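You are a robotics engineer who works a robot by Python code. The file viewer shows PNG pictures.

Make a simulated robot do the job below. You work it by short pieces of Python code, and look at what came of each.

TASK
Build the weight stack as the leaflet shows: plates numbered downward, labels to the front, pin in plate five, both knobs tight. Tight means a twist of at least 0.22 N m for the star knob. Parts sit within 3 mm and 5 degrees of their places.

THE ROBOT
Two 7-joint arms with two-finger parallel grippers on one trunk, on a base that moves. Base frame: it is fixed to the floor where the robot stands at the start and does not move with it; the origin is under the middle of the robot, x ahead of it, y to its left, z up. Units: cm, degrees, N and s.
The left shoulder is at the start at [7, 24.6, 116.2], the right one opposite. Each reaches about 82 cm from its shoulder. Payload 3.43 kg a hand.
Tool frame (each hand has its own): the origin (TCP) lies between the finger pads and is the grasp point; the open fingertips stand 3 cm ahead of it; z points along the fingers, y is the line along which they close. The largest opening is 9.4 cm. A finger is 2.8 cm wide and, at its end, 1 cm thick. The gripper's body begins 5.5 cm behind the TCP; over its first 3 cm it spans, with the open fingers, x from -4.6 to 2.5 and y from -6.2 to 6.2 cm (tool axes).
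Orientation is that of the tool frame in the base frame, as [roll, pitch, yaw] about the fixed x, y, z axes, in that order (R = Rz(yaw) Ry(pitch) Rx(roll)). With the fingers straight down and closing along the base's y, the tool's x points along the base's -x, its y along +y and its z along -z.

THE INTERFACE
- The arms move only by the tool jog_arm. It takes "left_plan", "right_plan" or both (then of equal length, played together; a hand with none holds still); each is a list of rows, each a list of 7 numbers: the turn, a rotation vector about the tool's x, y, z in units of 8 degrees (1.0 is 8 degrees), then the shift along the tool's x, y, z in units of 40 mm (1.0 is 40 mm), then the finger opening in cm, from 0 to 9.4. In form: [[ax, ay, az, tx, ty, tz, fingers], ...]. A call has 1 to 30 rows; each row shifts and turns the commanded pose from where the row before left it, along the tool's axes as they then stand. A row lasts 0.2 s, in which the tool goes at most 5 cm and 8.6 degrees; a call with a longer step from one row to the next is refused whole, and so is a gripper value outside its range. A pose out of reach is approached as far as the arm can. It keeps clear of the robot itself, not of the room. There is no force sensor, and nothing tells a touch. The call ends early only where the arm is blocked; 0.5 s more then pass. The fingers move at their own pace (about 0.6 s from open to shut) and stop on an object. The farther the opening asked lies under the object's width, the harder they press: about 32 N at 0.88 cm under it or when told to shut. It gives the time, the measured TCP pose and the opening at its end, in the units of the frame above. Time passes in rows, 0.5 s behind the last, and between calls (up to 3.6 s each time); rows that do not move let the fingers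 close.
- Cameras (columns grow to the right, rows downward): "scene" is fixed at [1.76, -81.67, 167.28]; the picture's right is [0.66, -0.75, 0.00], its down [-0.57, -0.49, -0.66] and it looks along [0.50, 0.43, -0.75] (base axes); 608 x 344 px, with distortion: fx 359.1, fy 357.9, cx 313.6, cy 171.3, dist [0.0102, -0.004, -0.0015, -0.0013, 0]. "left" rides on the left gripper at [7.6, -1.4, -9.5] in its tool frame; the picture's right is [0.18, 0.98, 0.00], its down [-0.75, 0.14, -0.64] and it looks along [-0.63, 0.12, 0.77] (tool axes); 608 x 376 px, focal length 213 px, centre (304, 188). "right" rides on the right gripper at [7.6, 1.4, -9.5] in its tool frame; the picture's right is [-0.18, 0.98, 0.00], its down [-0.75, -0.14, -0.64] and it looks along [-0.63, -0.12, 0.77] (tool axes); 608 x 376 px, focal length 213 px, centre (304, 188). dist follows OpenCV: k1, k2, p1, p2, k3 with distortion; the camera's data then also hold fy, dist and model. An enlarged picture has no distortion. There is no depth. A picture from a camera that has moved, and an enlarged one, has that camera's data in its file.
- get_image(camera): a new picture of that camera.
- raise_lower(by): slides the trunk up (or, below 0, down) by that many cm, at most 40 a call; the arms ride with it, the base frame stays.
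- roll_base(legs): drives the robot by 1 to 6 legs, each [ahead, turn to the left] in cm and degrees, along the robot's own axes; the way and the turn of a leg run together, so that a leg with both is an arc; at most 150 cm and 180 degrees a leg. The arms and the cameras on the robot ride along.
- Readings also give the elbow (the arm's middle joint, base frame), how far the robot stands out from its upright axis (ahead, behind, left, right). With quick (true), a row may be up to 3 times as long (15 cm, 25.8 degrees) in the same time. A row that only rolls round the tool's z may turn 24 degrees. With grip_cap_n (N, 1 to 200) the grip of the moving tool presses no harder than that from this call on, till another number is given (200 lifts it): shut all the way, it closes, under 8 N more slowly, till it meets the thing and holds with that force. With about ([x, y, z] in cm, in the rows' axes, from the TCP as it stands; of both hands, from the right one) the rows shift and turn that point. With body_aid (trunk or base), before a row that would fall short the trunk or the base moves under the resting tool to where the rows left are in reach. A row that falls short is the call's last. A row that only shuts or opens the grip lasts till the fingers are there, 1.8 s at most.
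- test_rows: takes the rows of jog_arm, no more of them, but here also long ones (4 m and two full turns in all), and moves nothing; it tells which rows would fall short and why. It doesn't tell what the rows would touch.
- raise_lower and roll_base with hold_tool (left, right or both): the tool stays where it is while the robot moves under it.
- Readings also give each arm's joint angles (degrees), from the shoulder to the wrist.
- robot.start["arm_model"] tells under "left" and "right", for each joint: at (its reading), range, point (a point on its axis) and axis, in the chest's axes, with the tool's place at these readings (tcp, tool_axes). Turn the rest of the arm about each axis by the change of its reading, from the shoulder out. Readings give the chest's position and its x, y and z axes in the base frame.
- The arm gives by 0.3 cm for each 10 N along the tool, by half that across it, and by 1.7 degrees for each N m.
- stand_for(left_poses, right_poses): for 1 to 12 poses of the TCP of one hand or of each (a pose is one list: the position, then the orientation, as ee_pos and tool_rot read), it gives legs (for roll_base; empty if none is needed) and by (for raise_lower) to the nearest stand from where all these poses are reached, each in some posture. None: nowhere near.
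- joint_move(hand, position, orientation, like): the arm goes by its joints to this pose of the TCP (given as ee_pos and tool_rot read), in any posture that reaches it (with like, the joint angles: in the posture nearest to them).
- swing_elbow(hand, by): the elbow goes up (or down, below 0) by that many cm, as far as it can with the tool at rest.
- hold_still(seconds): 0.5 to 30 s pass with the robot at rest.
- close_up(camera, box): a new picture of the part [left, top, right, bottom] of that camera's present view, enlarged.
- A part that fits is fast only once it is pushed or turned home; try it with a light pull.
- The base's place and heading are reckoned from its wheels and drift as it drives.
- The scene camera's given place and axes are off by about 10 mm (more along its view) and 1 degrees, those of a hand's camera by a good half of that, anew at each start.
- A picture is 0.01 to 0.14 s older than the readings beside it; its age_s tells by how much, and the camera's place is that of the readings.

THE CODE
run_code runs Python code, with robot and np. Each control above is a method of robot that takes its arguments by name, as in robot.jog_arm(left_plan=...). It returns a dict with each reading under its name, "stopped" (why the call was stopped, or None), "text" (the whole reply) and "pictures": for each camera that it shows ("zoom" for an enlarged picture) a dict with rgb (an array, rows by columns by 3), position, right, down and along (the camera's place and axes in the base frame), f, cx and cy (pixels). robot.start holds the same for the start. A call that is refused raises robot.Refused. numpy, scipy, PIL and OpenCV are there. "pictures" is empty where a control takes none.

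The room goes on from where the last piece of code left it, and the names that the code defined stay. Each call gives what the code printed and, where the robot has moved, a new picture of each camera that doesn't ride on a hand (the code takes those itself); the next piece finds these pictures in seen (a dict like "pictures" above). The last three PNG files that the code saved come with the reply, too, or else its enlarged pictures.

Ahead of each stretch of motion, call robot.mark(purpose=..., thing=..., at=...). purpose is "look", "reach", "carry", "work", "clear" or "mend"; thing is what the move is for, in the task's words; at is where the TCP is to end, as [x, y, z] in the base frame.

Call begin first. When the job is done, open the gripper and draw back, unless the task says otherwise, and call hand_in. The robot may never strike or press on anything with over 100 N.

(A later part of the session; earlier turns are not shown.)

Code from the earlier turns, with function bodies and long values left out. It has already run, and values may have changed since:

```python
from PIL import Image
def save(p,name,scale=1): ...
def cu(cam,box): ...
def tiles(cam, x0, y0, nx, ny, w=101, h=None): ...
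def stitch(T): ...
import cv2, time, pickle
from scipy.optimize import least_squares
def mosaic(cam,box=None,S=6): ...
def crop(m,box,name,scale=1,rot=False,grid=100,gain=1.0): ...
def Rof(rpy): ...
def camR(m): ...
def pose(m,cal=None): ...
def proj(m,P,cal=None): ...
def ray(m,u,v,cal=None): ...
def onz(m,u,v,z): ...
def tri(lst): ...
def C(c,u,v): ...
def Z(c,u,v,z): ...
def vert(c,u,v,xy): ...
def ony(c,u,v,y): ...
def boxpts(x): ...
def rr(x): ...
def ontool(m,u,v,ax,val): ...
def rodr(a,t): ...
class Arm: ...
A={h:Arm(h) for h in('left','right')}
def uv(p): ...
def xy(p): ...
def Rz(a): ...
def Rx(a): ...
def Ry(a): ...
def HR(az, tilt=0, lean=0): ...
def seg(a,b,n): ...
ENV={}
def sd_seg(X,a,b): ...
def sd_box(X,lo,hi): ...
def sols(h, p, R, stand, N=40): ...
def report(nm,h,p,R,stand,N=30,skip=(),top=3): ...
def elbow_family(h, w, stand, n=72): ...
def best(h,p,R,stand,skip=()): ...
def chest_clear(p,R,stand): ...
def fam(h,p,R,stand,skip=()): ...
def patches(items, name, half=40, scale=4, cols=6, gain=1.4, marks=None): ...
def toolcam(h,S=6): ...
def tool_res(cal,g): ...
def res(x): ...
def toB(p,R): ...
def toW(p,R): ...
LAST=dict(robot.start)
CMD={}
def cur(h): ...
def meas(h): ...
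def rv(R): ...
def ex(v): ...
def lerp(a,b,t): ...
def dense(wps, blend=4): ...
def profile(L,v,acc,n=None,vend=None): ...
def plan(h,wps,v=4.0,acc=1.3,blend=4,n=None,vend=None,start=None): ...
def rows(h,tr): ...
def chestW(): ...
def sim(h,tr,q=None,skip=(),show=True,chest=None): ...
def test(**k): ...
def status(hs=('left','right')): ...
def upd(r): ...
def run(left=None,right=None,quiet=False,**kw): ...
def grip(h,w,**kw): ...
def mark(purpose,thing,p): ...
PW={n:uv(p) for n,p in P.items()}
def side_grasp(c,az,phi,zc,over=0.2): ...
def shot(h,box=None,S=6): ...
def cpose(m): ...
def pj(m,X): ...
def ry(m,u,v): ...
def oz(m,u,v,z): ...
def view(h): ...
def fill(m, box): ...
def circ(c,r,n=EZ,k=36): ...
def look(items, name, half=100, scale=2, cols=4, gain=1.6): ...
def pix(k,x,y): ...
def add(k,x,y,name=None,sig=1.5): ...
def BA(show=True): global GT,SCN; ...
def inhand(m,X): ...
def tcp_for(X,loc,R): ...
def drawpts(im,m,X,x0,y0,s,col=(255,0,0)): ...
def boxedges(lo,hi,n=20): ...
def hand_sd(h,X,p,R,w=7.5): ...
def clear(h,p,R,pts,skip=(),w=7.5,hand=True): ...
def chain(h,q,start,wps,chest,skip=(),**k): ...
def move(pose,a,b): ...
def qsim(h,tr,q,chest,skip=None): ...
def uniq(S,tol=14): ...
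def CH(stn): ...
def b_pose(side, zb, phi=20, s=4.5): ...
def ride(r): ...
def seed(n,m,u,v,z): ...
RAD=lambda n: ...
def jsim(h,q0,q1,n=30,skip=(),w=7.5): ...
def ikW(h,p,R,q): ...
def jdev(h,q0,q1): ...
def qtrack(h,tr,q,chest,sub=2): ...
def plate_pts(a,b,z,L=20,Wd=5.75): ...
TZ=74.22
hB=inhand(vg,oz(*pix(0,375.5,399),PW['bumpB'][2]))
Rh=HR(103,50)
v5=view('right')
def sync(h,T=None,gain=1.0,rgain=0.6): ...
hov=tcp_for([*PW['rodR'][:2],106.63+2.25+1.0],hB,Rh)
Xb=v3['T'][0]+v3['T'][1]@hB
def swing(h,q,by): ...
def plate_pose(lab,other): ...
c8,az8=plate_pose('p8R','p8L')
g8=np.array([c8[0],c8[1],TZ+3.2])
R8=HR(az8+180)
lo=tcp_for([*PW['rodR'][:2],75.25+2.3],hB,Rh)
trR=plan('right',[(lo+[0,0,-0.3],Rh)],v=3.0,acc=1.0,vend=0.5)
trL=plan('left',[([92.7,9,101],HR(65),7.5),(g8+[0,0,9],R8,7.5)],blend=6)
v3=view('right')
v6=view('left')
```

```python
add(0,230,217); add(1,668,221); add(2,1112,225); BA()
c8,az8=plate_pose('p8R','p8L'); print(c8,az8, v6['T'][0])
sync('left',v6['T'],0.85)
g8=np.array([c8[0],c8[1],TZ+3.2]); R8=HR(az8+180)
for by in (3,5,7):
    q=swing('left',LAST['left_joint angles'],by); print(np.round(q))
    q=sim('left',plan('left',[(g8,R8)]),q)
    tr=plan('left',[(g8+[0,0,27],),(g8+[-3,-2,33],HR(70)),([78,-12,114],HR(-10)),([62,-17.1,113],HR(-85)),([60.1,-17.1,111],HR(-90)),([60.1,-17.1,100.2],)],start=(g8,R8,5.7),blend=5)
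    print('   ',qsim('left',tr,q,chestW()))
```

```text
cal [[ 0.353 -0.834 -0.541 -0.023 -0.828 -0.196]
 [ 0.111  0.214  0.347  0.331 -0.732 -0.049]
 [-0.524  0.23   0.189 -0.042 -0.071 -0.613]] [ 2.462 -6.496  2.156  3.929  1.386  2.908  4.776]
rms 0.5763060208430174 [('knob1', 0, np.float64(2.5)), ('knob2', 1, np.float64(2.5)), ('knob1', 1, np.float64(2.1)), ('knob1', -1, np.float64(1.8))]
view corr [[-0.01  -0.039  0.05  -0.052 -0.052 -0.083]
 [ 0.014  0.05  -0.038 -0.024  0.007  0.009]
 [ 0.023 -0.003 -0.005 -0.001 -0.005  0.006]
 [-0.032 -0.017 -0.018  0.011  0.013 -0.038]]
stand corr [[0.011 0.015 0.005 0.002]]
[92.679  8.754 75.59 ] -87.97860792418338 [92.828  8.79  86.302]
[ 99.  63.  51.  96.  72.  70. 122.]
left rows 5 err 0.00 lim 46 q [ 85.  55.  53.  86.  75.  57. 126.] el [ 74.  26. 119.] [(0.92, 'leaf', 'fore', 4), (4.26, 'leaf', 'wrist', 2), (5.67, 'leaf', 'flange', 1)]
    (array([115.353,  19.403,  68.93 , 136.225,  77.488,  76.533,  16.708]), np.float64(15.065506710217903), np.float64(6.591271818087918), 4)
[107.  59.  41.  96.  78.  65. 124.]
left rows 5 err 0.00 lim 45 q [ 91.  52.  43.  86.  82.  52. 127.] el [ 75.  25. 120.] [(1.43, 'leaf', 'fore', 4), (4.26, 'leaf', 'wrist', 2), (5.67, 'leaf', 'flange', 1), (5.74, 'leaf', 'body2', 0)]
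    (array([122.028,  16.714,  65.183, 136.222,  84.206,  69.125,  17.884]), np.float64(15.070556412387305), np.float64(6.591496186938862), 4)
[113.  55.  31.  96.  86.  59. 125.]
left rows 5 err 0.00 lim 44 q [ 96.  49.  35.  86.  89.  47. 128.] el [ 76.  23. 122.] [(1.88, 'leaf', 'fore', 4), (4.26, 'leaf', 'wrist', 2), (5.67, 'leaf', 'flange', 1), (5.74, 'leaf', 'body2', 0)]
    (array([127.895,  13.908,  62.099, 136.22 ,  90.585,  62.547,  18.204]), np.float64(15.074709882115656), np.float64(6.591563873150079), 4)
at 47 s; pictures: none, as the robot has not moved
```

```python
def clear(h,p,R,pts,skip=(),w=7.5,hand=True):
    out=[]; mid=pts[5]+(pts[4]-pts[5])*0.8
    for n,(X,r) in ENV.items():
        if n in skip: continue
        d={'up':np.minimum(sd_seg(X,pts[1],pts[3])-6,np.linalg.norm(X-pts[3],axis=1)-7.5),'fore':np.minimum(sd_seg(X,mid,pts[5])-3.7,sd_seg(X,mid,pts[3])-5.5),'wrist':np.linalg.norm(X-pts[5],axis=1)-5.3}
        if hand: d.update(hand_sd(h,X,p,R,w))
        for k,v in d.items(): out.append((round(float(v.min()-r),2),n,k))
    out.append((round(float(pts[3][2]-7-76),1),'table','elbow'))
    return sorted(out)
for by in (7,9,11,13):
  for ln in (0,3):
    q=swing('left',LAST['left_joint angles'],by); print(by,ln,np.round(q),end=' ')
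    Rg=HR(az8+180,0,ln)
    q=sim('left',plan('left',[(g8,Rg)]),q)
    tr=plan('left',[(g8+[0,0,27],),(g8+[-3,-2,33],HR(70)),([78,-12,114],HR(-10)),([62,-17.1,113],HR(-85)),([60.1,-17.1,111],HR(-90)),([60.1,-17.1,100.2],)],start=(g8,Rg,5.7),blend=5)
    print('   ',qsim('left',tr,q,chestW()))
vs=view('scene'); fill(vs,[1400,0,2300,700]); crop(vs,[1400,0,2300,700],'a.png',1.8,gain=1.5,grid=0); 
```

```text
7 0 [113.  55.  31.  96.  86.  59. 125.] left rows 5 err 0.00 lim 44 q [ 96.  49.  35.  86.  89.  47. 128.] el [ 76.  23. 122.] [(2.53, 'leaf', 'fore', 4), (4.26, 'leaf', 'wrist', 2), (5.67, 'leaf', 'flange', 1), (5.74, 'leaf', 'body2', 0)]
    (array([127.895,  13.908,  62.099, 136.22 ,  90.585,  62.547,  18.204]), np.float64(15.074709882115656), np.float64(6.591563873150079), 4)
7 3 [113.  55.  31.  96.  86.  59. 125.] left rows 5 err 0.00 lim 47 q [ 95.  48.  36.  83.  93.  50. 122.] el [ 76.  23. 121.] [(3.13, 'leaf', 'fore', 4), (4.79, 'leaf', 'wrist', 1), (5.78, 'leaf', 'body2', 0), (5.78, 'leaf', 'flange', 0)]
    (array([127.595,  14.062,  62.251, 136.22 ,  90.245,  62.885,  18.207]), np.float64(15.074626330589808), np.float64(6.591563923781862), 4)
9 0 [117.  49.  23.  96.  95.  52. 125.] left rows 5 err 0.00 lim 45 q [100.  45.  28.  86.  97.  42. 127.] el [ 76.  22. 123.] [(2.91, 'leaf', 'fore', 4), (4.26, 'leaf', 'wrist', 2), (5.67, 'leaf', 'flange', 1), (5.74, 'leaf', 'body2', 0)]
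    (array([132.381,  11.481,  59.897, 136.219,  95.911,  57.496,  17.866]), np.float64(11.496930739846704), np.float64(6.591509117781008), 1)
9 3 [117.  49.  23.  96.  95.  52. 125.] left rows 5 err 0.00 lim 47 q [ 98.  44.  30.  83. 100.  46. 121.] el [ 77.  21. 122.] [(3.51, 'leaf', 'fore', 4), (4.79, 'leaf', 'wrist', 1), (5.78, 'leaf', 'body2', 0), (5.78, 'leaf', 'flange', 0)]
    (array([131.947,  11.726,  60.103, 136.219,  95.375,  57.985,  17.925]), np.float64(11.950207750152742), np.float64(6.591519230095059), 1)
11 0 [121.  43.  16.  96. 105.  46. 123.] left rows 5 err 0.00 lim 46 q [102.  40.  21.  86. 106.  37. 126.] el [ 77.  20. 124.] [(3.25, 'leaf', 'fore', 4), (4.26, 'leaf', 'wrist', 2), (5.67, 'leaf', 'flange', 1), (5.74, 'leaf', 'body2', 0)]
    (array([136.267,   9.184,  58.116, 136.217, 100.951,  53.139,  17.047]), np.float64(8.1988074476306), np.float64(6.591364754118612), 1)
11 3 [121.  43.  16.  96. 105.  46. 123.] left rows 5 err 0.00 lim 49 q [101.  40.  23.  83. 109.  42. 120.] el [ 77.  20. 124.] [(3.84, 'leaf', 'fore', 4), (4.79, 'leaf', 'wrist', 1), (5.78, 'leaf', 'body2', 0), (5.78, 'leaf', 'flange', 0)]
    (array([135.824,   9.455,  58.313, 136.218, 100.352,  53.634,  17.169]), np.float64(8.502889690661448), np.float64(6.591386562804978), 1)
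13 0 [123.  35.   7.  96. 121.  39. 118.] left rows 5 err 0.00 lim 42 q [105.  33.  12.  86. 122.  31. 120.] el [ 78.  17. 125.] [(3.56, 'leaf', 'fore', 4), (4.26, 'leaf', 'wrist', 2), (5.67, 'leaf', 'flange', 1), (5.74, 'leaf', 'body2', 0)]
    (array([140.794,   6.288,  56.21 , 136.216, 107.479,  48.138,  15.303]), np.float64(5.986361948781365), np.float64(6.542877570691646), 1)
13 3 [123.  35.   7.  96. 121.  39. 118.] left rows 5 err 0.00 lim 41 q [104.  34.  15.  83. 123.  36. 115.] el [ 78.  17. 125.] [(4.17, 'leaf', 'fore', 4), (4.79, 'leaf', 'wrist', 1), (5.78, 'leaf', 'body2', 0), (5.78, 'leaf', 'flange', 0)]
    (array([140.453,   6.514,  56.347, 136.216, 106.958,  48.51 ,  15.47 ]), np.float64(6.106276014603765), np.float64(6.563072781085971), 1)
at 47 s; pictures: a.png
```

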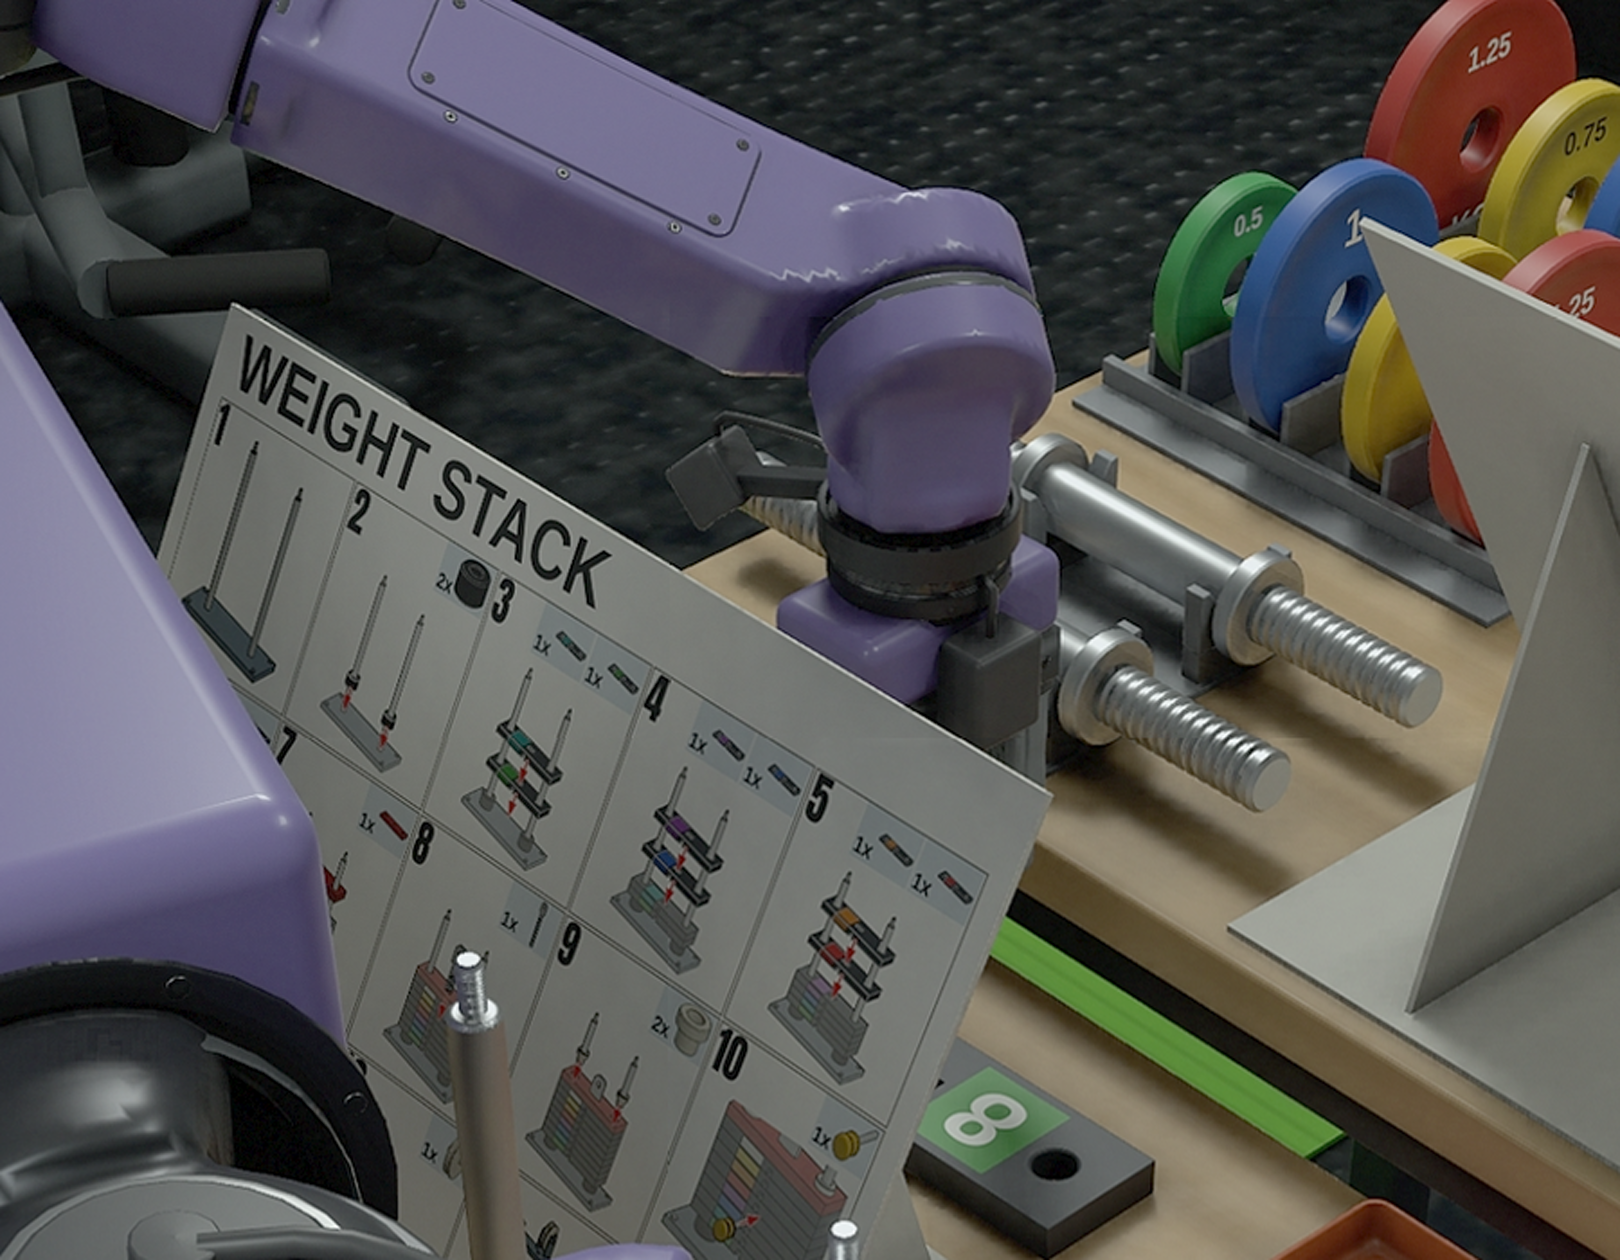

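```python
mark('reach','plate 8',g8)
r=robot.swing_elbow(hand='left',by=7); upd(r); status(('left',))
ST=(PW['rodL']+PW['rodR'])/2; AZ=np.degrees(np.arctan2(*(PW['rodL']-PW['rodR'])[1::-1])); print(ST,AZ)
SV=np.array([np.cos(np.radians(AZ)),np.sin(np.radians(AZ)),0])
def b_pose(side,zb,phi=17,s=5.0):
    return side_grasp(ST+side*s*SV,AZ+(180 if side>0 else 0),phi,zb+0.1,over=0)
HZ=97.0
p,R=cur('right'); tr0=[(p+[0,0,0.15],R,5.0),(p+[0,0,0.4],R,7.0)]
bp,bR=b_pose(-1,HZ)
trR=tr0+plan('right',[(p+[0,0,5],R,8.5),(bp,bR,9.4)],start=tr0[-1],blend=5)
trL=plan('left',[(g8+[0,0,3],R8,7.3),(g8,R8,7.3)],v=2,acc=0.8,vend=0.4,blend=1)
sim('left',trL); q=sim('right',trR); sim('right',plan('right',[b_pose(-1,77.6)],start=trR[-1]),q); test(left=trL,right=trR)
```

```text
left at [92.97  8.83 86.3 ] dp [ 0.17  0.05 -0.02] dr [-0.12  0.08 -0.21] w 7.46 q [110.  57.  35.  97.  82.  61. 124.] el [ 73.  27. 126.]
chest [ 35.6 -11.4 121.9] t 48.5
[ 60.108 -17.138 106.65 ] 90.26809304598653
left rows 8 err 0.01 lim 44 q [ 94.  50.  39.  86.  86.  49. 128.] el [ 75.  24. 121.] [(2.34, 'leaf', 'fore', 7), (4.17, 'leaf', 'wrist', 3), (5.58, 'leaf', 'flange', 3), (5.61, 'leaf', 'body2', 0)]
right rows 10 err 0.01 lim 12 q [101.  61.  44. 132.   4. -38.  70.] el [ 43. -65. 123.] [(1.69, 'rodR', 'fing', 0), (1.74, 'rodR', 'cam', 0), (1.98, 'pin', 'body2', 0), (2.36, 'pin', 'flange', 1)]
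right rows 8 err 0.00 lim 13 q [ 64.  45.  54. 100.  11. -44.  47.] el [ 47. -61. 111.] [(1.14, 'pin', 'wrist', 7), (1.31, 'pin', 'flange', 7), (1.91, 'pin', 'body2', 5), (3.68, 'rodR', 'body', 0)]
every row is in reach
at 49 s; pictures: scene
```

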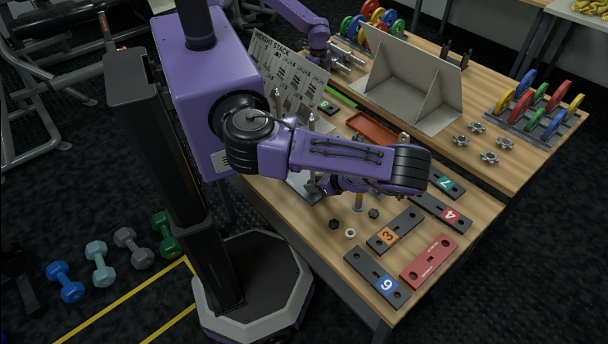

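```python
def b_pose(side,zb,phi=19,s=5.0):
    return side_grasp(ST+side*s*SV,AZ+(180 if side>0 else 0),phi,zb+0.1,over=0)
bp,bR=b_pose(-1,HZ)
trR=tr0+plan('right',[(p+[0,0,5],R,8.5),(bp,bR,9.4)],start=tr0[-1],blend=5)
sync('left',gain=0.3)
trL=plan('left',[(g8+[0,0,3],R8,7.3),(g8,R8,7.3)],v=2,acc=0.8,vend=0.4,blend=1)
if run(left=trL,right=trR):
    grip('left',0)
vg=view('left'); fill(vg,[1300,0,2500,1500]); crop(vg,[1100,0,2700,1600],'a.png',0.8,gain=1.5)
vs=view('scene'); fill(vs,[1400,0,2300,700]); crop(vs,[1400,0,2300,700],'b.png',1.3,gain=1.5,grid=0); 
```

```text
left at [92.59  8.62 77.28] dp [-0.09 -0.13 -0.14] dr [ 0.11 -0.4   0.07] w 7.33 q [ 94.  51.  38.  87.  84.  49. 129.] el [ 76.  24. 121.]
right at [ 60.31 -24.55  99.38] dp [ 0.16 -0.03 -0.02] dr [-0.2  -0.03  0.32] w 9.28 q [105.  59.  41. 133.   3. -37.  71.] el [ 43. -65. 124.]
chest [ 35.8 -11.4 121.6] t 51.9
left at [92.62  8.64 77.28] dp [-0.06 -0.12 -0.14] dr [ 0.11 -0.4   0.07] w 5.76 q [ 94.  51.  39.  87.  84.  49. 129.] el [ 76.  24. 121.]
chest [ 35.8 -11.4 121.6] t 52.9
at 53 s; pictures: scene, a.png, b.png
```

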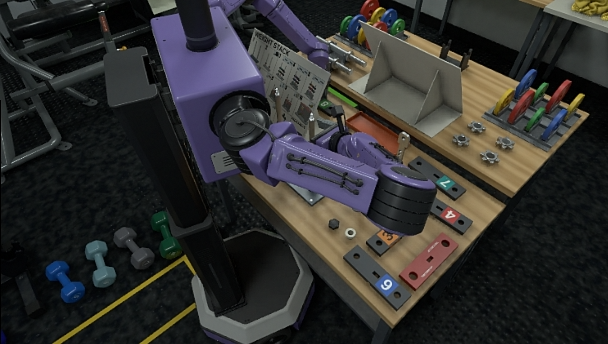

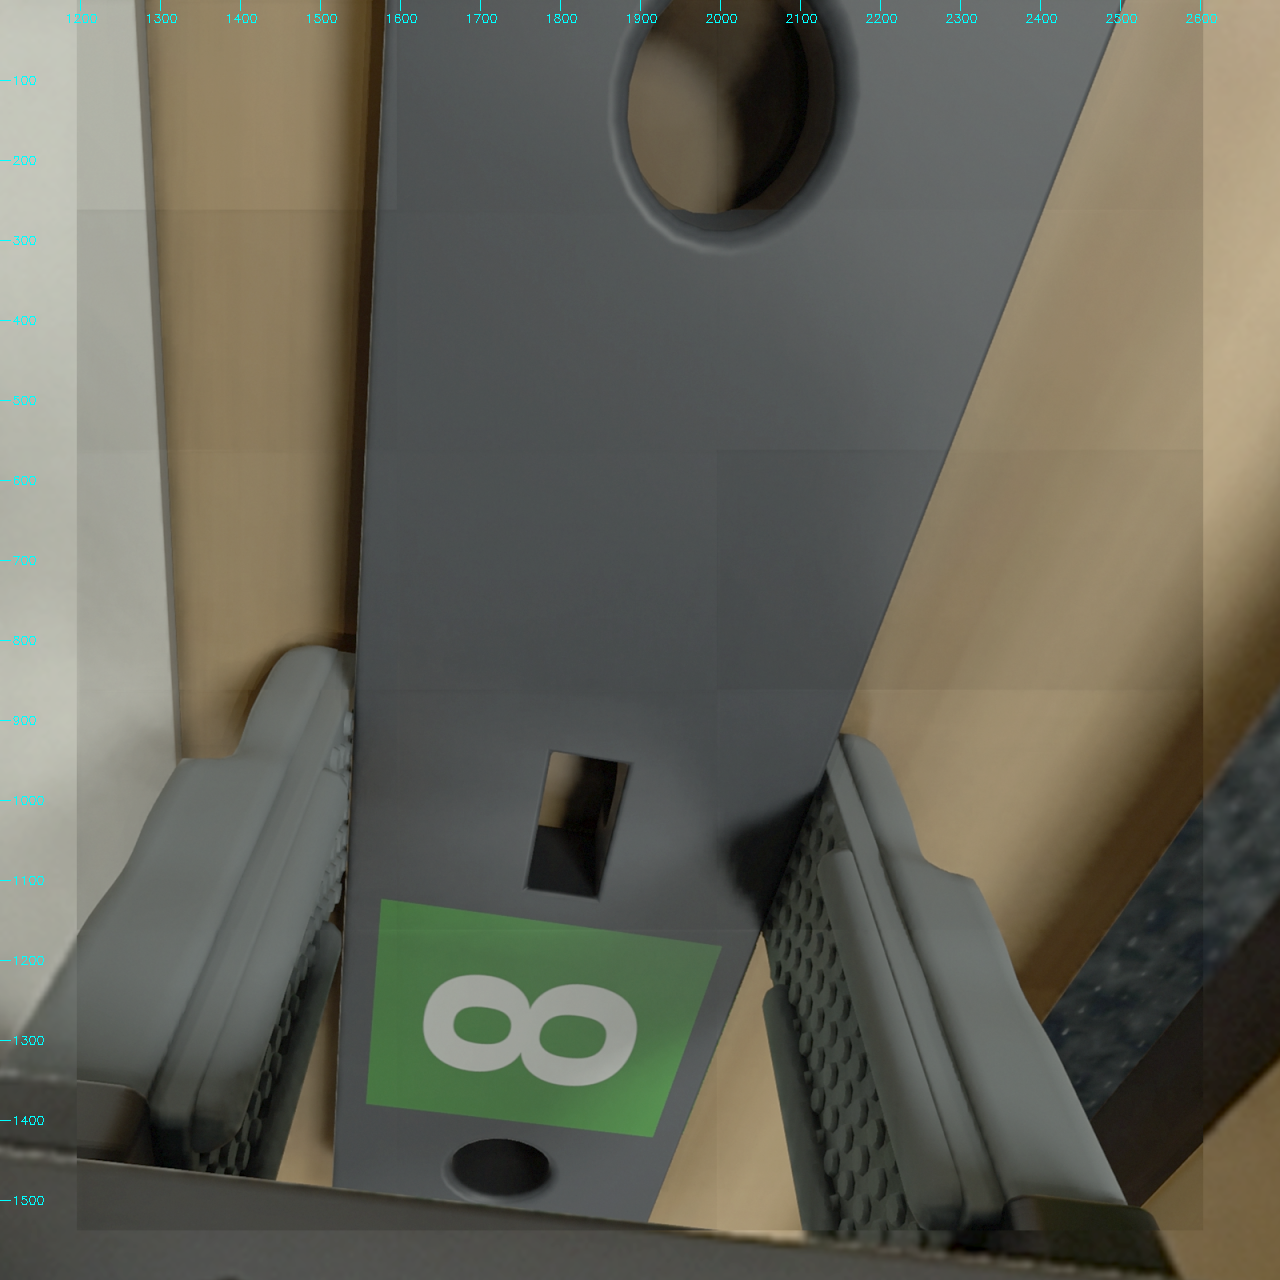

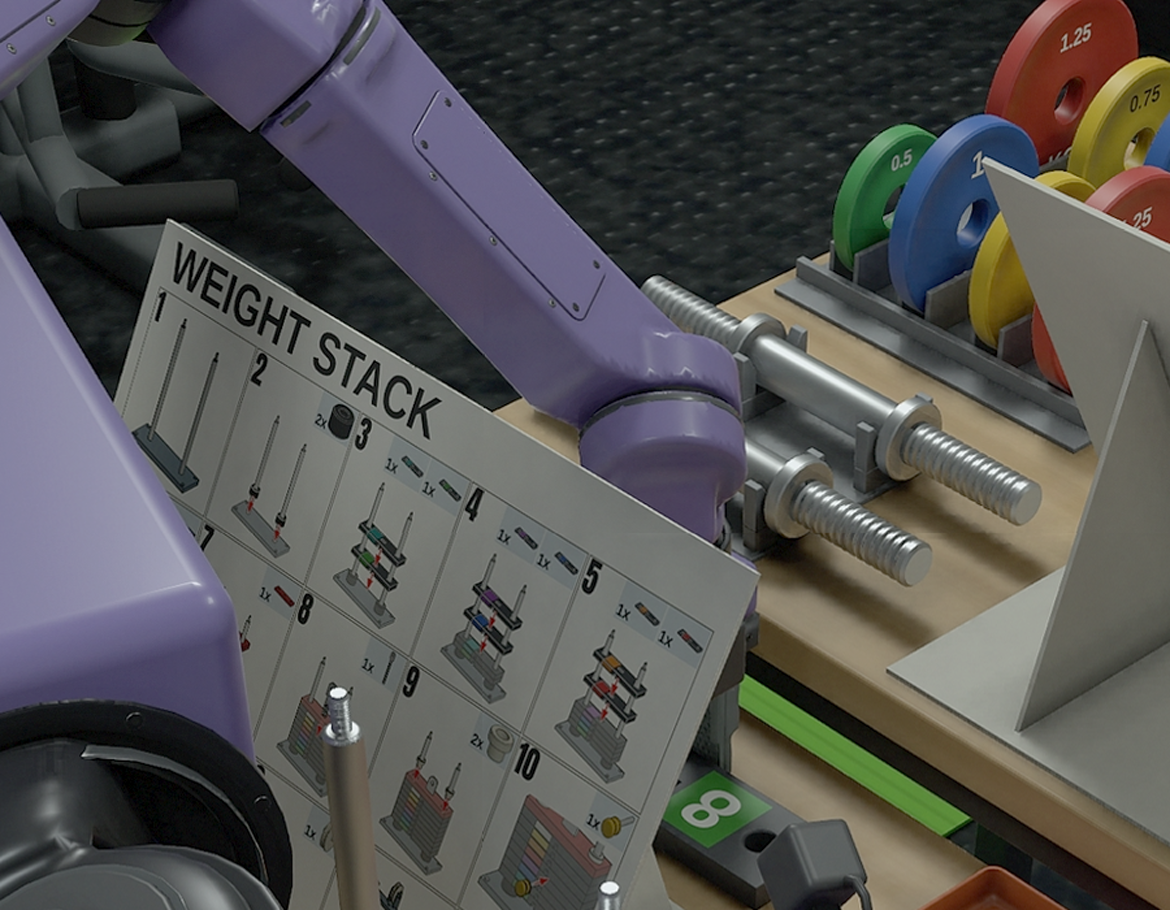

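```python
for pre,l,o in (('p3','p3N','p3F'),('p6','p6R','p6L'),('p2','p2L','p2R')):
    c,az=plate_pose(l,o); print([np.round((PW[pre+'c%d'%i]-c)@Rz(az),2)[:2].tolist() for i in (1,2,3,4)])
RS=HR(AZ+180)
hovp=np.array([ST[0],ST[1],106.65+0.9+3.1])
tr=plan('left',[(g8+[0.5,0,29.5],R8),(g8+[-4,-4,35],HR(68)),([77,-12,114],HR(-10)),([63,-16.5,113.3],HR(-82)),(hovp+[0,0,1.5],RS),(hovp,)],blend=[4,6,6,3,1],v=3.8,acc=1.0)
q=sim('left',tr); print(len(tr)); test(left=tr)
def held_clear(tr,zb=3.15,L=10.1,Wd=2.95,skip=()):
    w=[]
    for k,(p,R,_) in enumerate(tr):
        for n,(X,r) in ENV.items():
            if n not in skip: w.append((round(float(sd_box((X-p)@R,[-L,-Wd,zb-1.4],[L,Wd,zb]).min()-r),2),n,k))
    w.sort(); d={}
    for a,n,k in w: d.setdefault(n,(a,k))
    print('held',d)
held_clear(tr)
```

```text
[[5.93, -2.42], [1.53, -2.38], [1.57, 2.39], [5.95, 2.4]]
[[1.6, -2.37], [1.63, 2.4], [5.98, 2.39], [5.97, -2.38]]
[[1.64, 2.36], [6.03, 2.38], [6.07, -2.43], [1.63, -2.42]]
left rows 38 err 0.00 lim 10 q [134.  24.  76. 134. 102.  81.   4.] el [ 72.  12. 140.] [(2.62, 'leaf', 'fore', 0), (4.27, 'leaf', 'wrist', 2), (4.48, 'leaf', 'body2', 4), (4.55, 'leaf', 'body', 5)]
38
every row is in reach
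held {'rodL': (0.7, 37), 'rodR': (0.7, 37), 'leaf': (6.64, 10), 'stem': (22.99, 28), 'pin': (27.54, 37), 'pulley': (31.48, 37)}
at 53 s; pictures: scene
```

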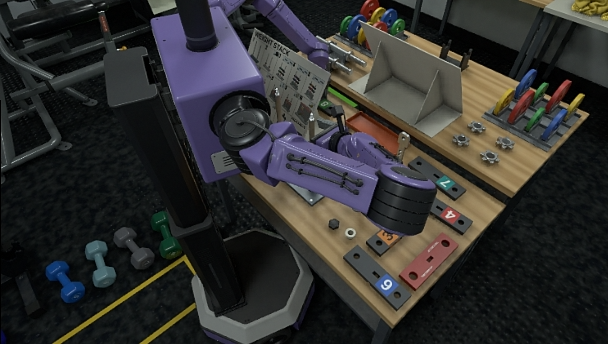

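```python
mark('carry','plate 8',[ST[0],ST[1],HZ+3.1])
ok=run(left=plan('left',[(g8+[0.5,0,26],R8),(g8+[-0.5,-1,32],HR(82))],v=3.8,acc=0.9,vend=1.5,blend=4))
if ok and LAST['left_width']>5.5:
    tr=plan('left',[([78,-10,114],HR(-5)),([63,-16.5,113.3],HR(-82)),(hovp+[0,0,1.5],RS),(hovp,)],blend=[8,3,1],v=4.3,acc=1.5,vend=0.8)
    held_clear(tr); print(len(tr)); run(left=tr)
vh=view('left'); vh['st']=1; fill(vh,[1450,0,2550,1550]); crop(vh,[1100,0,2700,1600],'a.png',0.8,gain=1.5)
vb=view('right'); save(dict(rgb=vb['small']),'b.png',2)
```

```text
left at [ 92.12   7.46 109.39] dp [-0.06 -0.29 -0.03] dr [0.21 0.07 0.09] w 5.76 q [146.  61.  33. 105.  83.  96. 100.] el [ 68.  30. 133.]
chest [ 35.9 -11.5 121.7] t 56.8
held {'rodL': (0.7, 25), 'rodR': (0.7, 25), 'leaf': (6.39, 2), 'stem': (23.59, 16), 'pin': (27.54, 25), 'pulley': (31.48, 25)}
26
left at [ 59.96 -17.34 110.48] dp [-0.15 -0.2  -0.17] dr [0.1  0.   0.02] w 5.76 q [134.  23.  76. 135. 101.  80.   5.] el [ 72.  12. 141.]
chest [ 35.8 -11.5 122. ] t 63.3
at 63 s; pictures: scene, a.png, b.png
```

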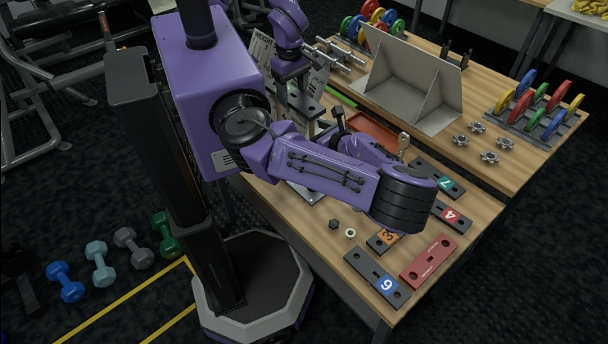

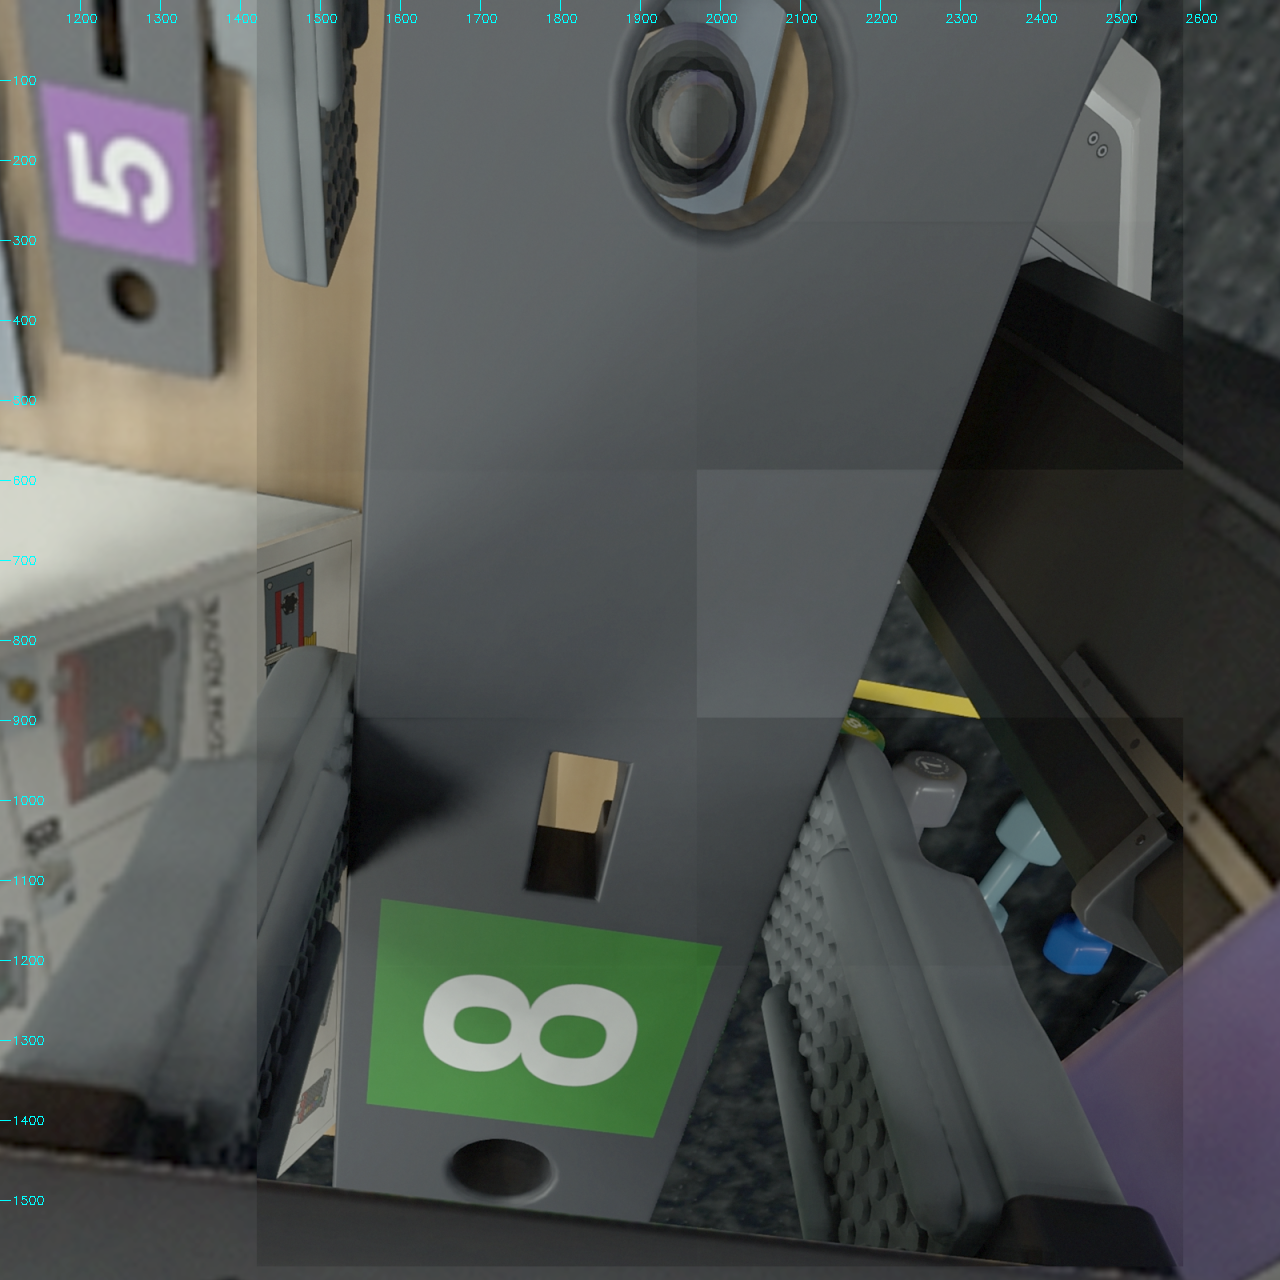

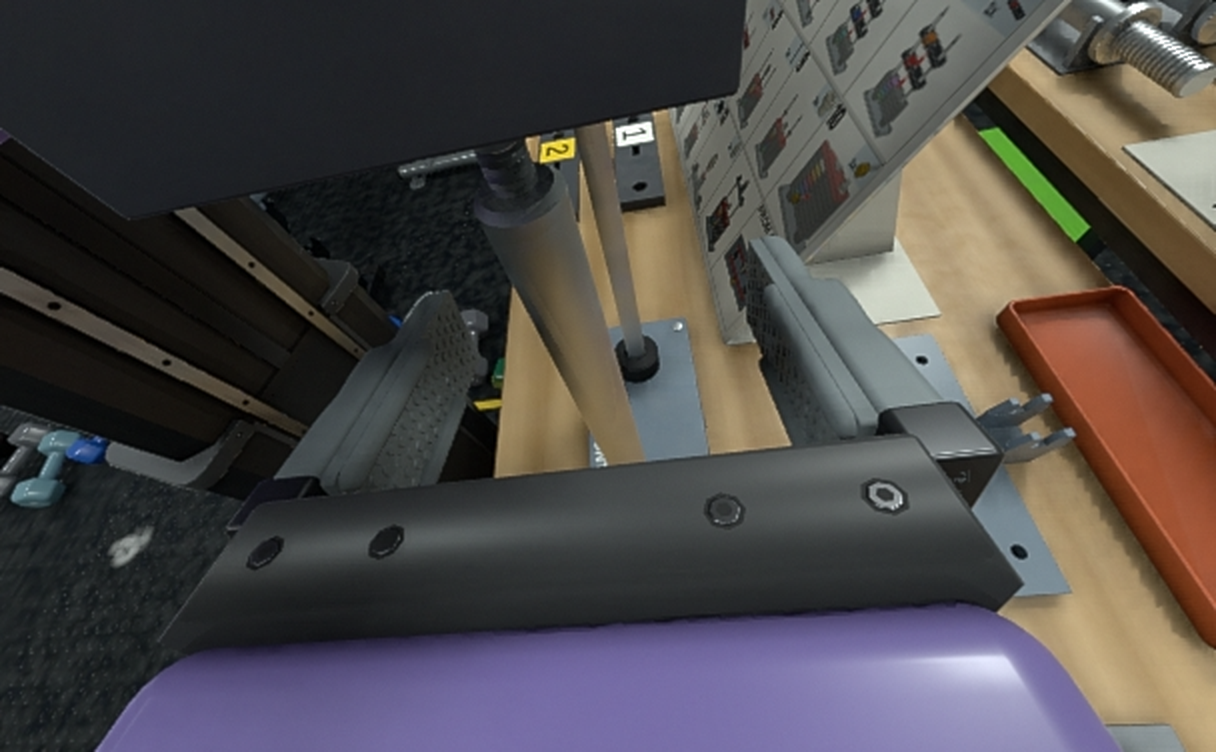

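```python
from scipy.ndimage import map_coordinates, gaussian_filter
def line_pts(a,b,n): 
    a,b=np.array(a,float),np.array(b,float); t=np.linspace(0.12,0.88,n)[:,None]; return a+(b-a)*t,np.tile((b-a)/np.linalg.norm(b-a),(n,1))
def rect_pts(a0,a1,b0,b1,n,z=0):
    c=[(a0,b0,z),(a1,b0,z),(a1,b1,z),(a0,b1,z)]; L=[line_pts(c[i],c[(i+1)%4],n) for i in range(4)]
    return np.vstack([l[0] for l in L]),np.vstack([l[1] for l in L])
def circ_pts(c,r,n):
    t=np.linspace(0,2*np.pi,n,endpoint=False); return np.array(c)+r*np.c_[np.cos(t),np.sin(t),0*t],np.c_[-np.sin(t),np.cos(t),0*t]
def cat(*L): return np.vstack([l[0] for l in L]),np.vstack([l[1] for l in L])
def edge_search(m,img,X,Tn,rng_):
    u=pj(m,X); t=pj(m,X+Tn*0.01)-u; n=np.c_[-t[:,1],t[:,0]]; n/=np.linalg.norm(n,axis=1)[:,None]
    s=np.arange(-rng_,rng_+0.01,0.5); G=u[:,None,:]+s[None,:,None]*n[:,None,:]-0.5
    val=np.stack([map_coordinates(img[...,c],[G[...,1],G[...,0]],order=1,mode='nearest') for c in range(3)],-1)
    g=np.linalg.norm(np.gradient(val,axis=1),axis=2)*np.exp(-0.5*(s/rng_/1.2)**2); k=g.argmax(1)
    ok=(u[:,1]>4)&(u[:,1]<img.shape[0]-4)&(u[:,0]>4)&(u[:,0]<img.shape[1]-4)&(k>0)&(k<len(s)-1)&(g.max(1)>0.004)
    return u+s[k][:,None]*n,n,ok
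def prep(m):
    return cv2.GaussianBlur(np.sqrt(m['rgb'].astype(np.float32)/255),(0,0),1.2)
def fit_model(m,models,c0,R0,prior=(1,1,0.3,3,1.5,1.5),ranges=(30,14,7,4)):
    img=prep(m); x=np.zeros(6)
    for i,rg in enumerate(ranges):
        M,Tn=models[min(i,len(models)-1)]
        f=lambda x:(c0+R0@x[:3],R0@ex(x[[5,4,3]]))
        c,R=f(x); e,n,ok=edge_search(m,img,M@R.T+c,Tn@R.T,rg)
        def rs(x):
            c,R=f(x); return np.r_[((pj(m,M@R.T+c)-e)*n).sum(1)[ok],x/np.array(prior)*2]
        s=least_squares(rs,x,loss='cauchy',f_scale=max(rg/6,0.8)); x=s.x
    r=s.fun[:-6]; print('fit n=%d med=%.2f in=%.2f'%(len(r),np.median(abs(r)),(abs(r)<2).mean()),'x',x)
    return f(x)
def overlay(m,box,name,sets,scale=0.8,gain=1.5):
    im=crop(m,box,name,scale,gain=gain,grid=0)
    for X,col in sets:
        for q in pj(m,X): cv2.circle(im,(int(round((q[0]-box[0])*scale-.5)),int(round((q[1]-box[1])*scale-.5))),1,col,-1)
    Image.fromarray(im).save(name)
PWD=2.9
def plate_models(sg):
    # plate frame: x toward label end, z up; sg=+1 if the camera is over the label end
    lab=rect_pts(1.6,6.0,-2.39,2.39,12); slot=rect_pts(-1.1,1.1,-0.46,0.46,6)
    ed=cat(line_pts((sg*8.5,PWD,0),(sg*1.5,PWD,0),14),line_pts((sg*8.5,-PWD,0),(sg*1.5,-PWD,0),14))
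    return [cat(lab,ed),cat(lab,slot,ed),cat(lab,slot,ed,circ_pts((sg*7.5,0,-0.15),0.885,30))]
def fit_plate(m,sg,ztool=1.75):
    p,R=m['T']; R0=R@np.array([[sg,0,0],[0,-sg,0],[0,0,-1.]]); c,Rp=fit_model(m,plate_models(sg),p+R@[0,0,ztool],R0)
    print('in hand',(c-p)@R,rv(R0.T@Rp),'world',c,'az %.2f'%np.degrees(np.arctan2(Rp[1,0],Rp[0,0])),'up',Rp[:,2]); return c,Rp
cP,RP=fit_plate(vh,-1)
M=plate_models(-1)[-1][0]
overlay(vh,[1400,0,2600,1560],'a.png',[(M@RP.T+cP,(255,0,0)),(circ_pts((7.5,0,0),1.05,30)[0]@RP.T+cP,(255,255,0)),(circ(PW['rodR'],0.3),(0,255,0))],1.0)
look([(vh,'rodR',PW['rodR'],.3)],'b.png',half=130,scale=2.5)
```

```text
fit n=120 med=0.67 in=0.88 x [-0.082  0.002  0.09  -0.266 -0.574 -0.738]
in hand [0.082 0.002 1.66 ] [-0.738 -0.574 -0.266] world [ 60.049 -17.377 108.752] az 90.34 up [-0.012 -0.01   1.   ]
at 63 s; pictures: a.png, b.png
```

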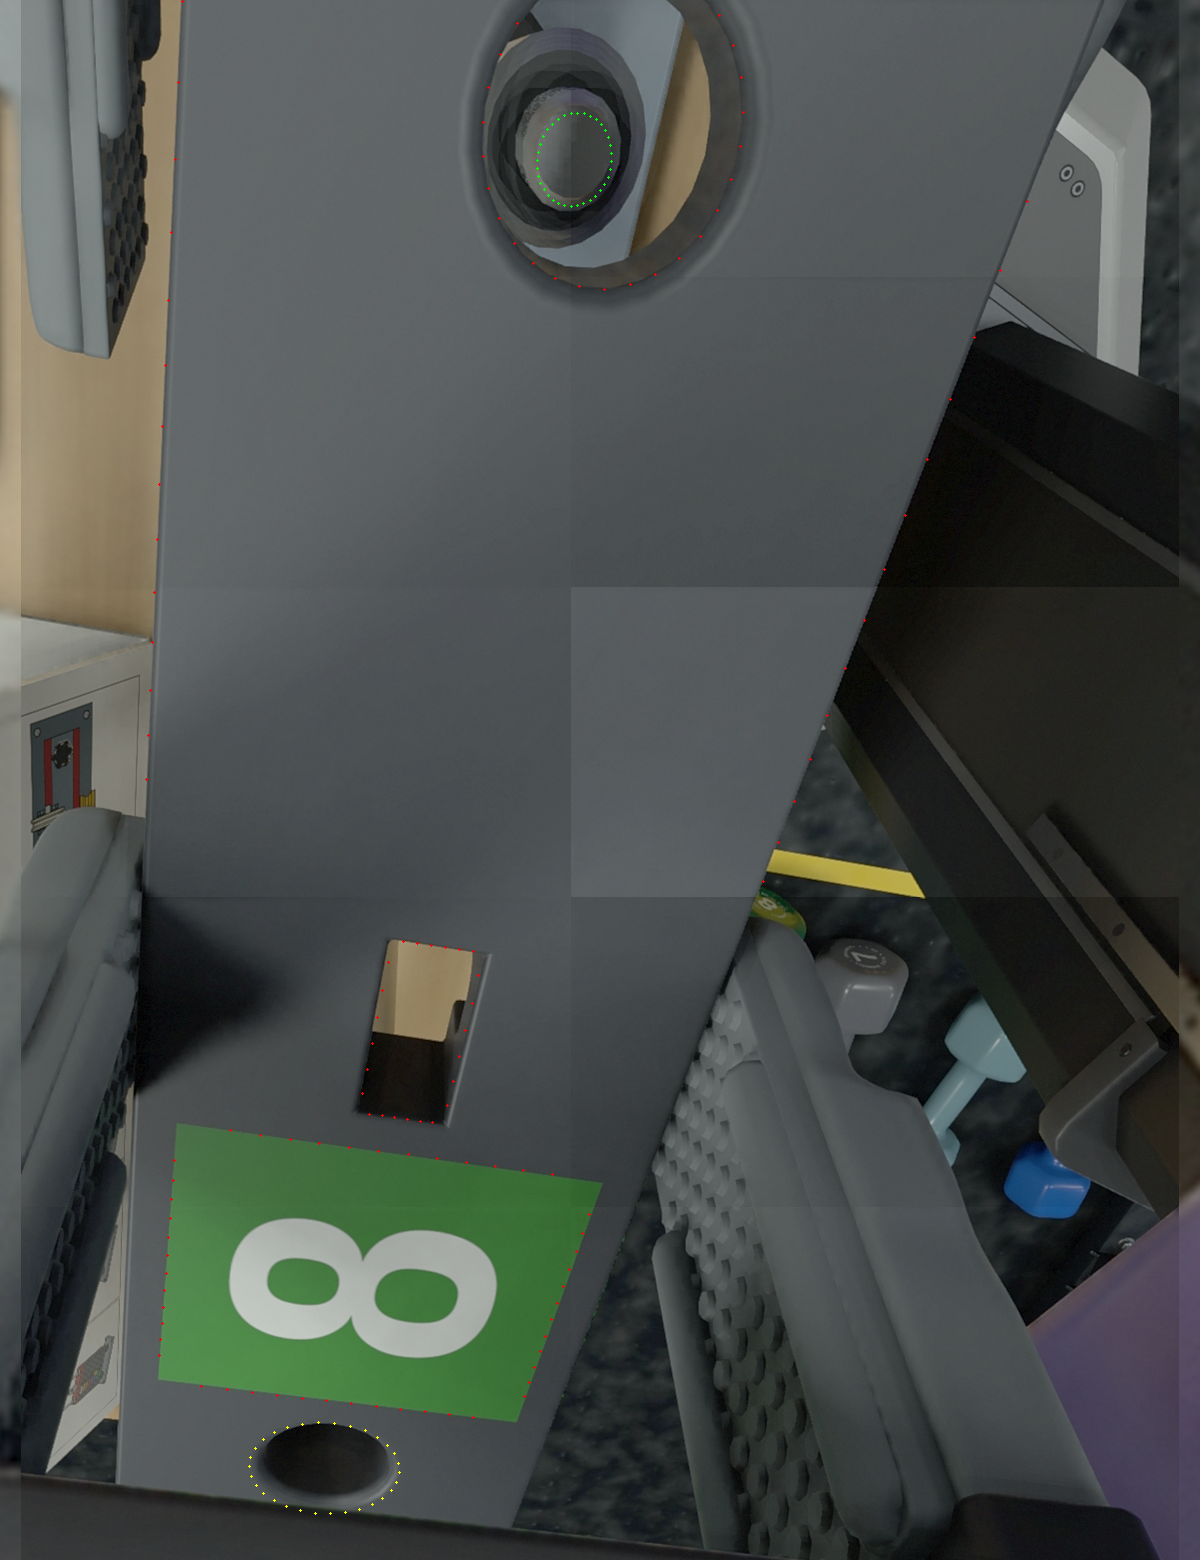

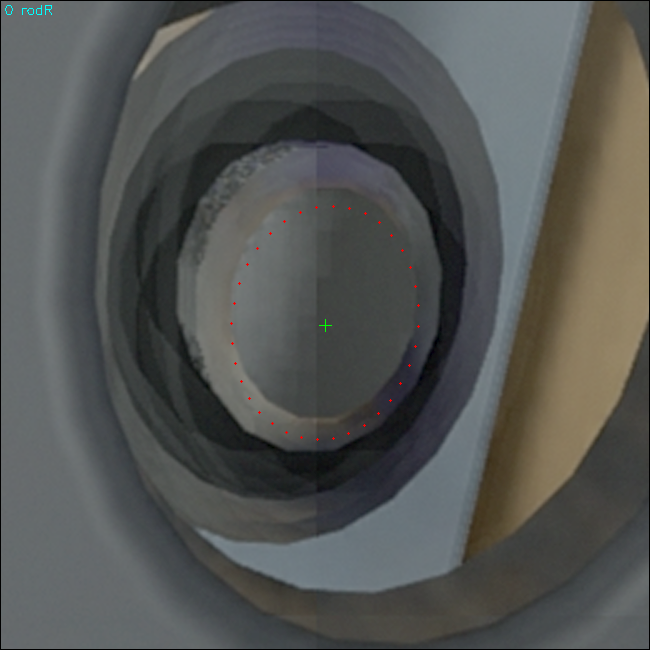

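```python
def align(h,m,cP,RP,rod,px,tiltgain=0.6,az=None):
    e=PW[rod]-oz(*px,PW[rod][2]); p,R=m['T']
    Rd=Rz(AZ if az is None else az); w=rv(Rd@RP.T); w[:2]*=tiltgain; D=ex(w)
    sync(h,(p+e,R),1.0,1.0)
    loc=(cP-p)@R; Rn=D@R; print('view err',e,'move',ST[:2]-(cP+e)[:2],'turn',w)
    return (lambda ztop:np.array([ST[0],ST[1],ztop])-Rn@loc),Rn
PTH=1.37
f8,Rn=align('left',vh,cP,RP,'rodR',pix(0,324,304))
tr=plan('left',[(f8(106.9+PTH),Rn),(f8(102.5+PTH),)],v=1.0,acc=0.5,blend=0.4)
tr2=plan('left',[(f8(HZ+PTH),)],start=tr[-1],v=1.5,acc=0.6); sim('left',tr+tr2); test(left=tr+tr2)
run(left=tr)
v3=view('left'); fill(v3,[1750,0,2250,350]); crop(v3,[1600,0,2400,500],'a.png',1,gain=1.5)
vb=view('right'); save(dict(rgb=vb['small']),'b.png',2)
```

```text
view err [-0.017  0.052  0.   ] move [0.075 0.188] turn [-0.36   0.429 -0.066]
left rows 13 err 0.01 lim 7 q [125.  16.  63. 137.  87.  65.  19.] el [ 75.   7. 137.] [(1.96, 'rodL', 'body', 11), (2.92, 'rodL', 'body2', 12), (3.33, 'rodR', 'cam', 12), (4.41, 'rodR', 'body', 10)]
every row is in reach
left at [ 60.16 -17.11 105.53] dp [ 0.04 -0.06  0.  ] dr [ 0.04 -0.05 -0.15] w 5.76 q [130.  21.  70. 137.  95.  73.  11.] el [ 73.  10. 139.]
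chest [ 35.8 -11.5 122. ] t 65.2
at 65 s; pictures: scene, a.png, b.png
```

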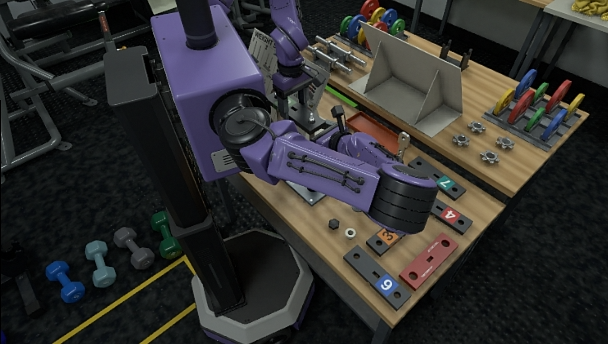

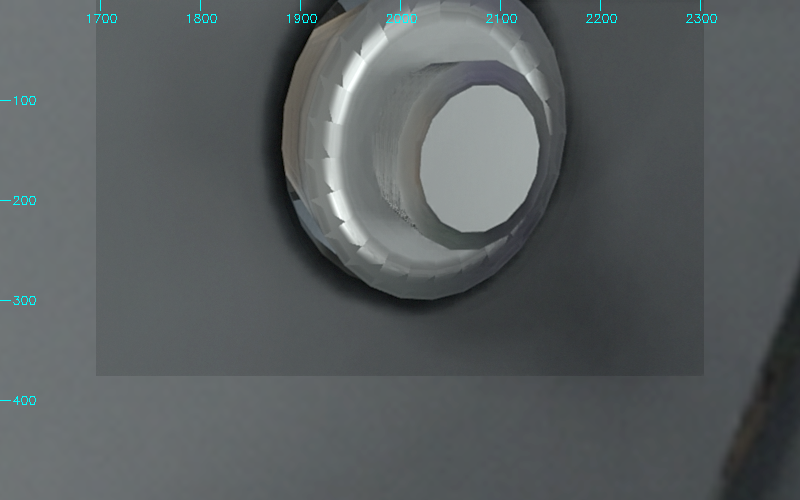

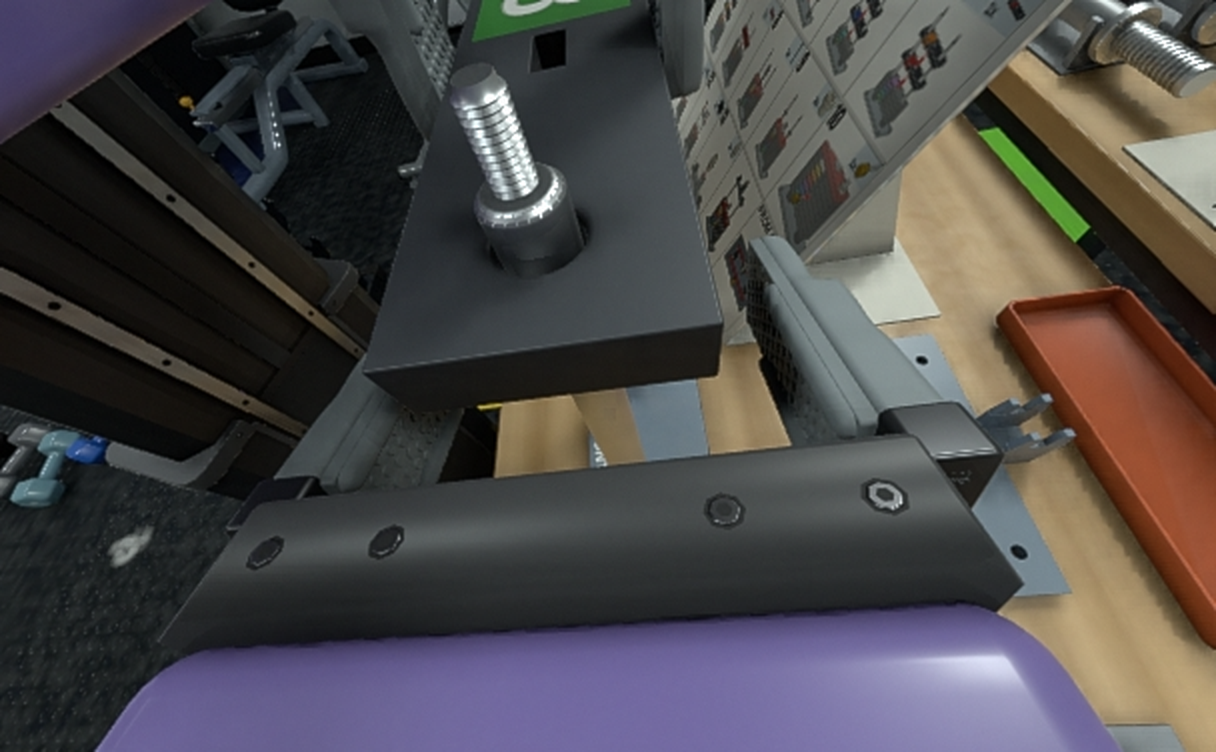

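```python
vb['st']=1
look([(vb,'rodR',PW['rodR'],.3),(vb,'bBL',PW['bBL'],.45),(vb,'cbL',PW['cbL'],.5),(vb,'cbR',PW['cbR'],.5)],'b.png',half=110,scale=2)
run(left=tr2)
vb2=view('right'); fill(vb2,[1200,100,2400,1450])
p,R=vb2['T']; c0=np.array([ST[0],ST[1],HZ+PTH])
def side_models(sg):
    lab=rect_pts(1.6,6.0,-2.39,2.39,8); slot=rect_pts(-1.1,1.1,-0.46,0.46,5)
    ed=cat(line_pts((sg*10,PWD,0),(sg*2,PWD,0),14),line_pts((sg*10,-PWD,0),(sg*2,-PWD,0),14),line_pts((sg*10,-PWD,0),(sg*10,PWD,0),12))
    return [cat(lab,slot,ed)]
cB,RB=fit_model(vb2,side_models(-1),c0,Rz(AZ),prior=(.5,.5,.3,1,1,1)); print(cB,rv(RB@Rz(AZ).T))
overlay(vb2,[1000,0,2600,1550],'a.png',[(side_models(-1)[0][0]@RB.T+cB,(255,0,0))],0.8)
```

```text
left at [ 60.1  -17.08 100.15] dp [-0.03 -0.04  0.12] dr [ 0.04 -0.05 -0.35] w 5.76 q [125.  15.  63. 137.  87.  65.  20.] el [ 75.   7. 137.]
chest [ 35.9 -11.4 122.1] t 67.0
fit n=88 med=0.45 in=0.89 x [-0.012  0.148  0.075 -0.049 -0.48  -0.758]
[ 59.96  -17.15   98.445] [ 0.484 -0.755 -0.049]
at 67 s; pictures: scene, b.png, a.png
```

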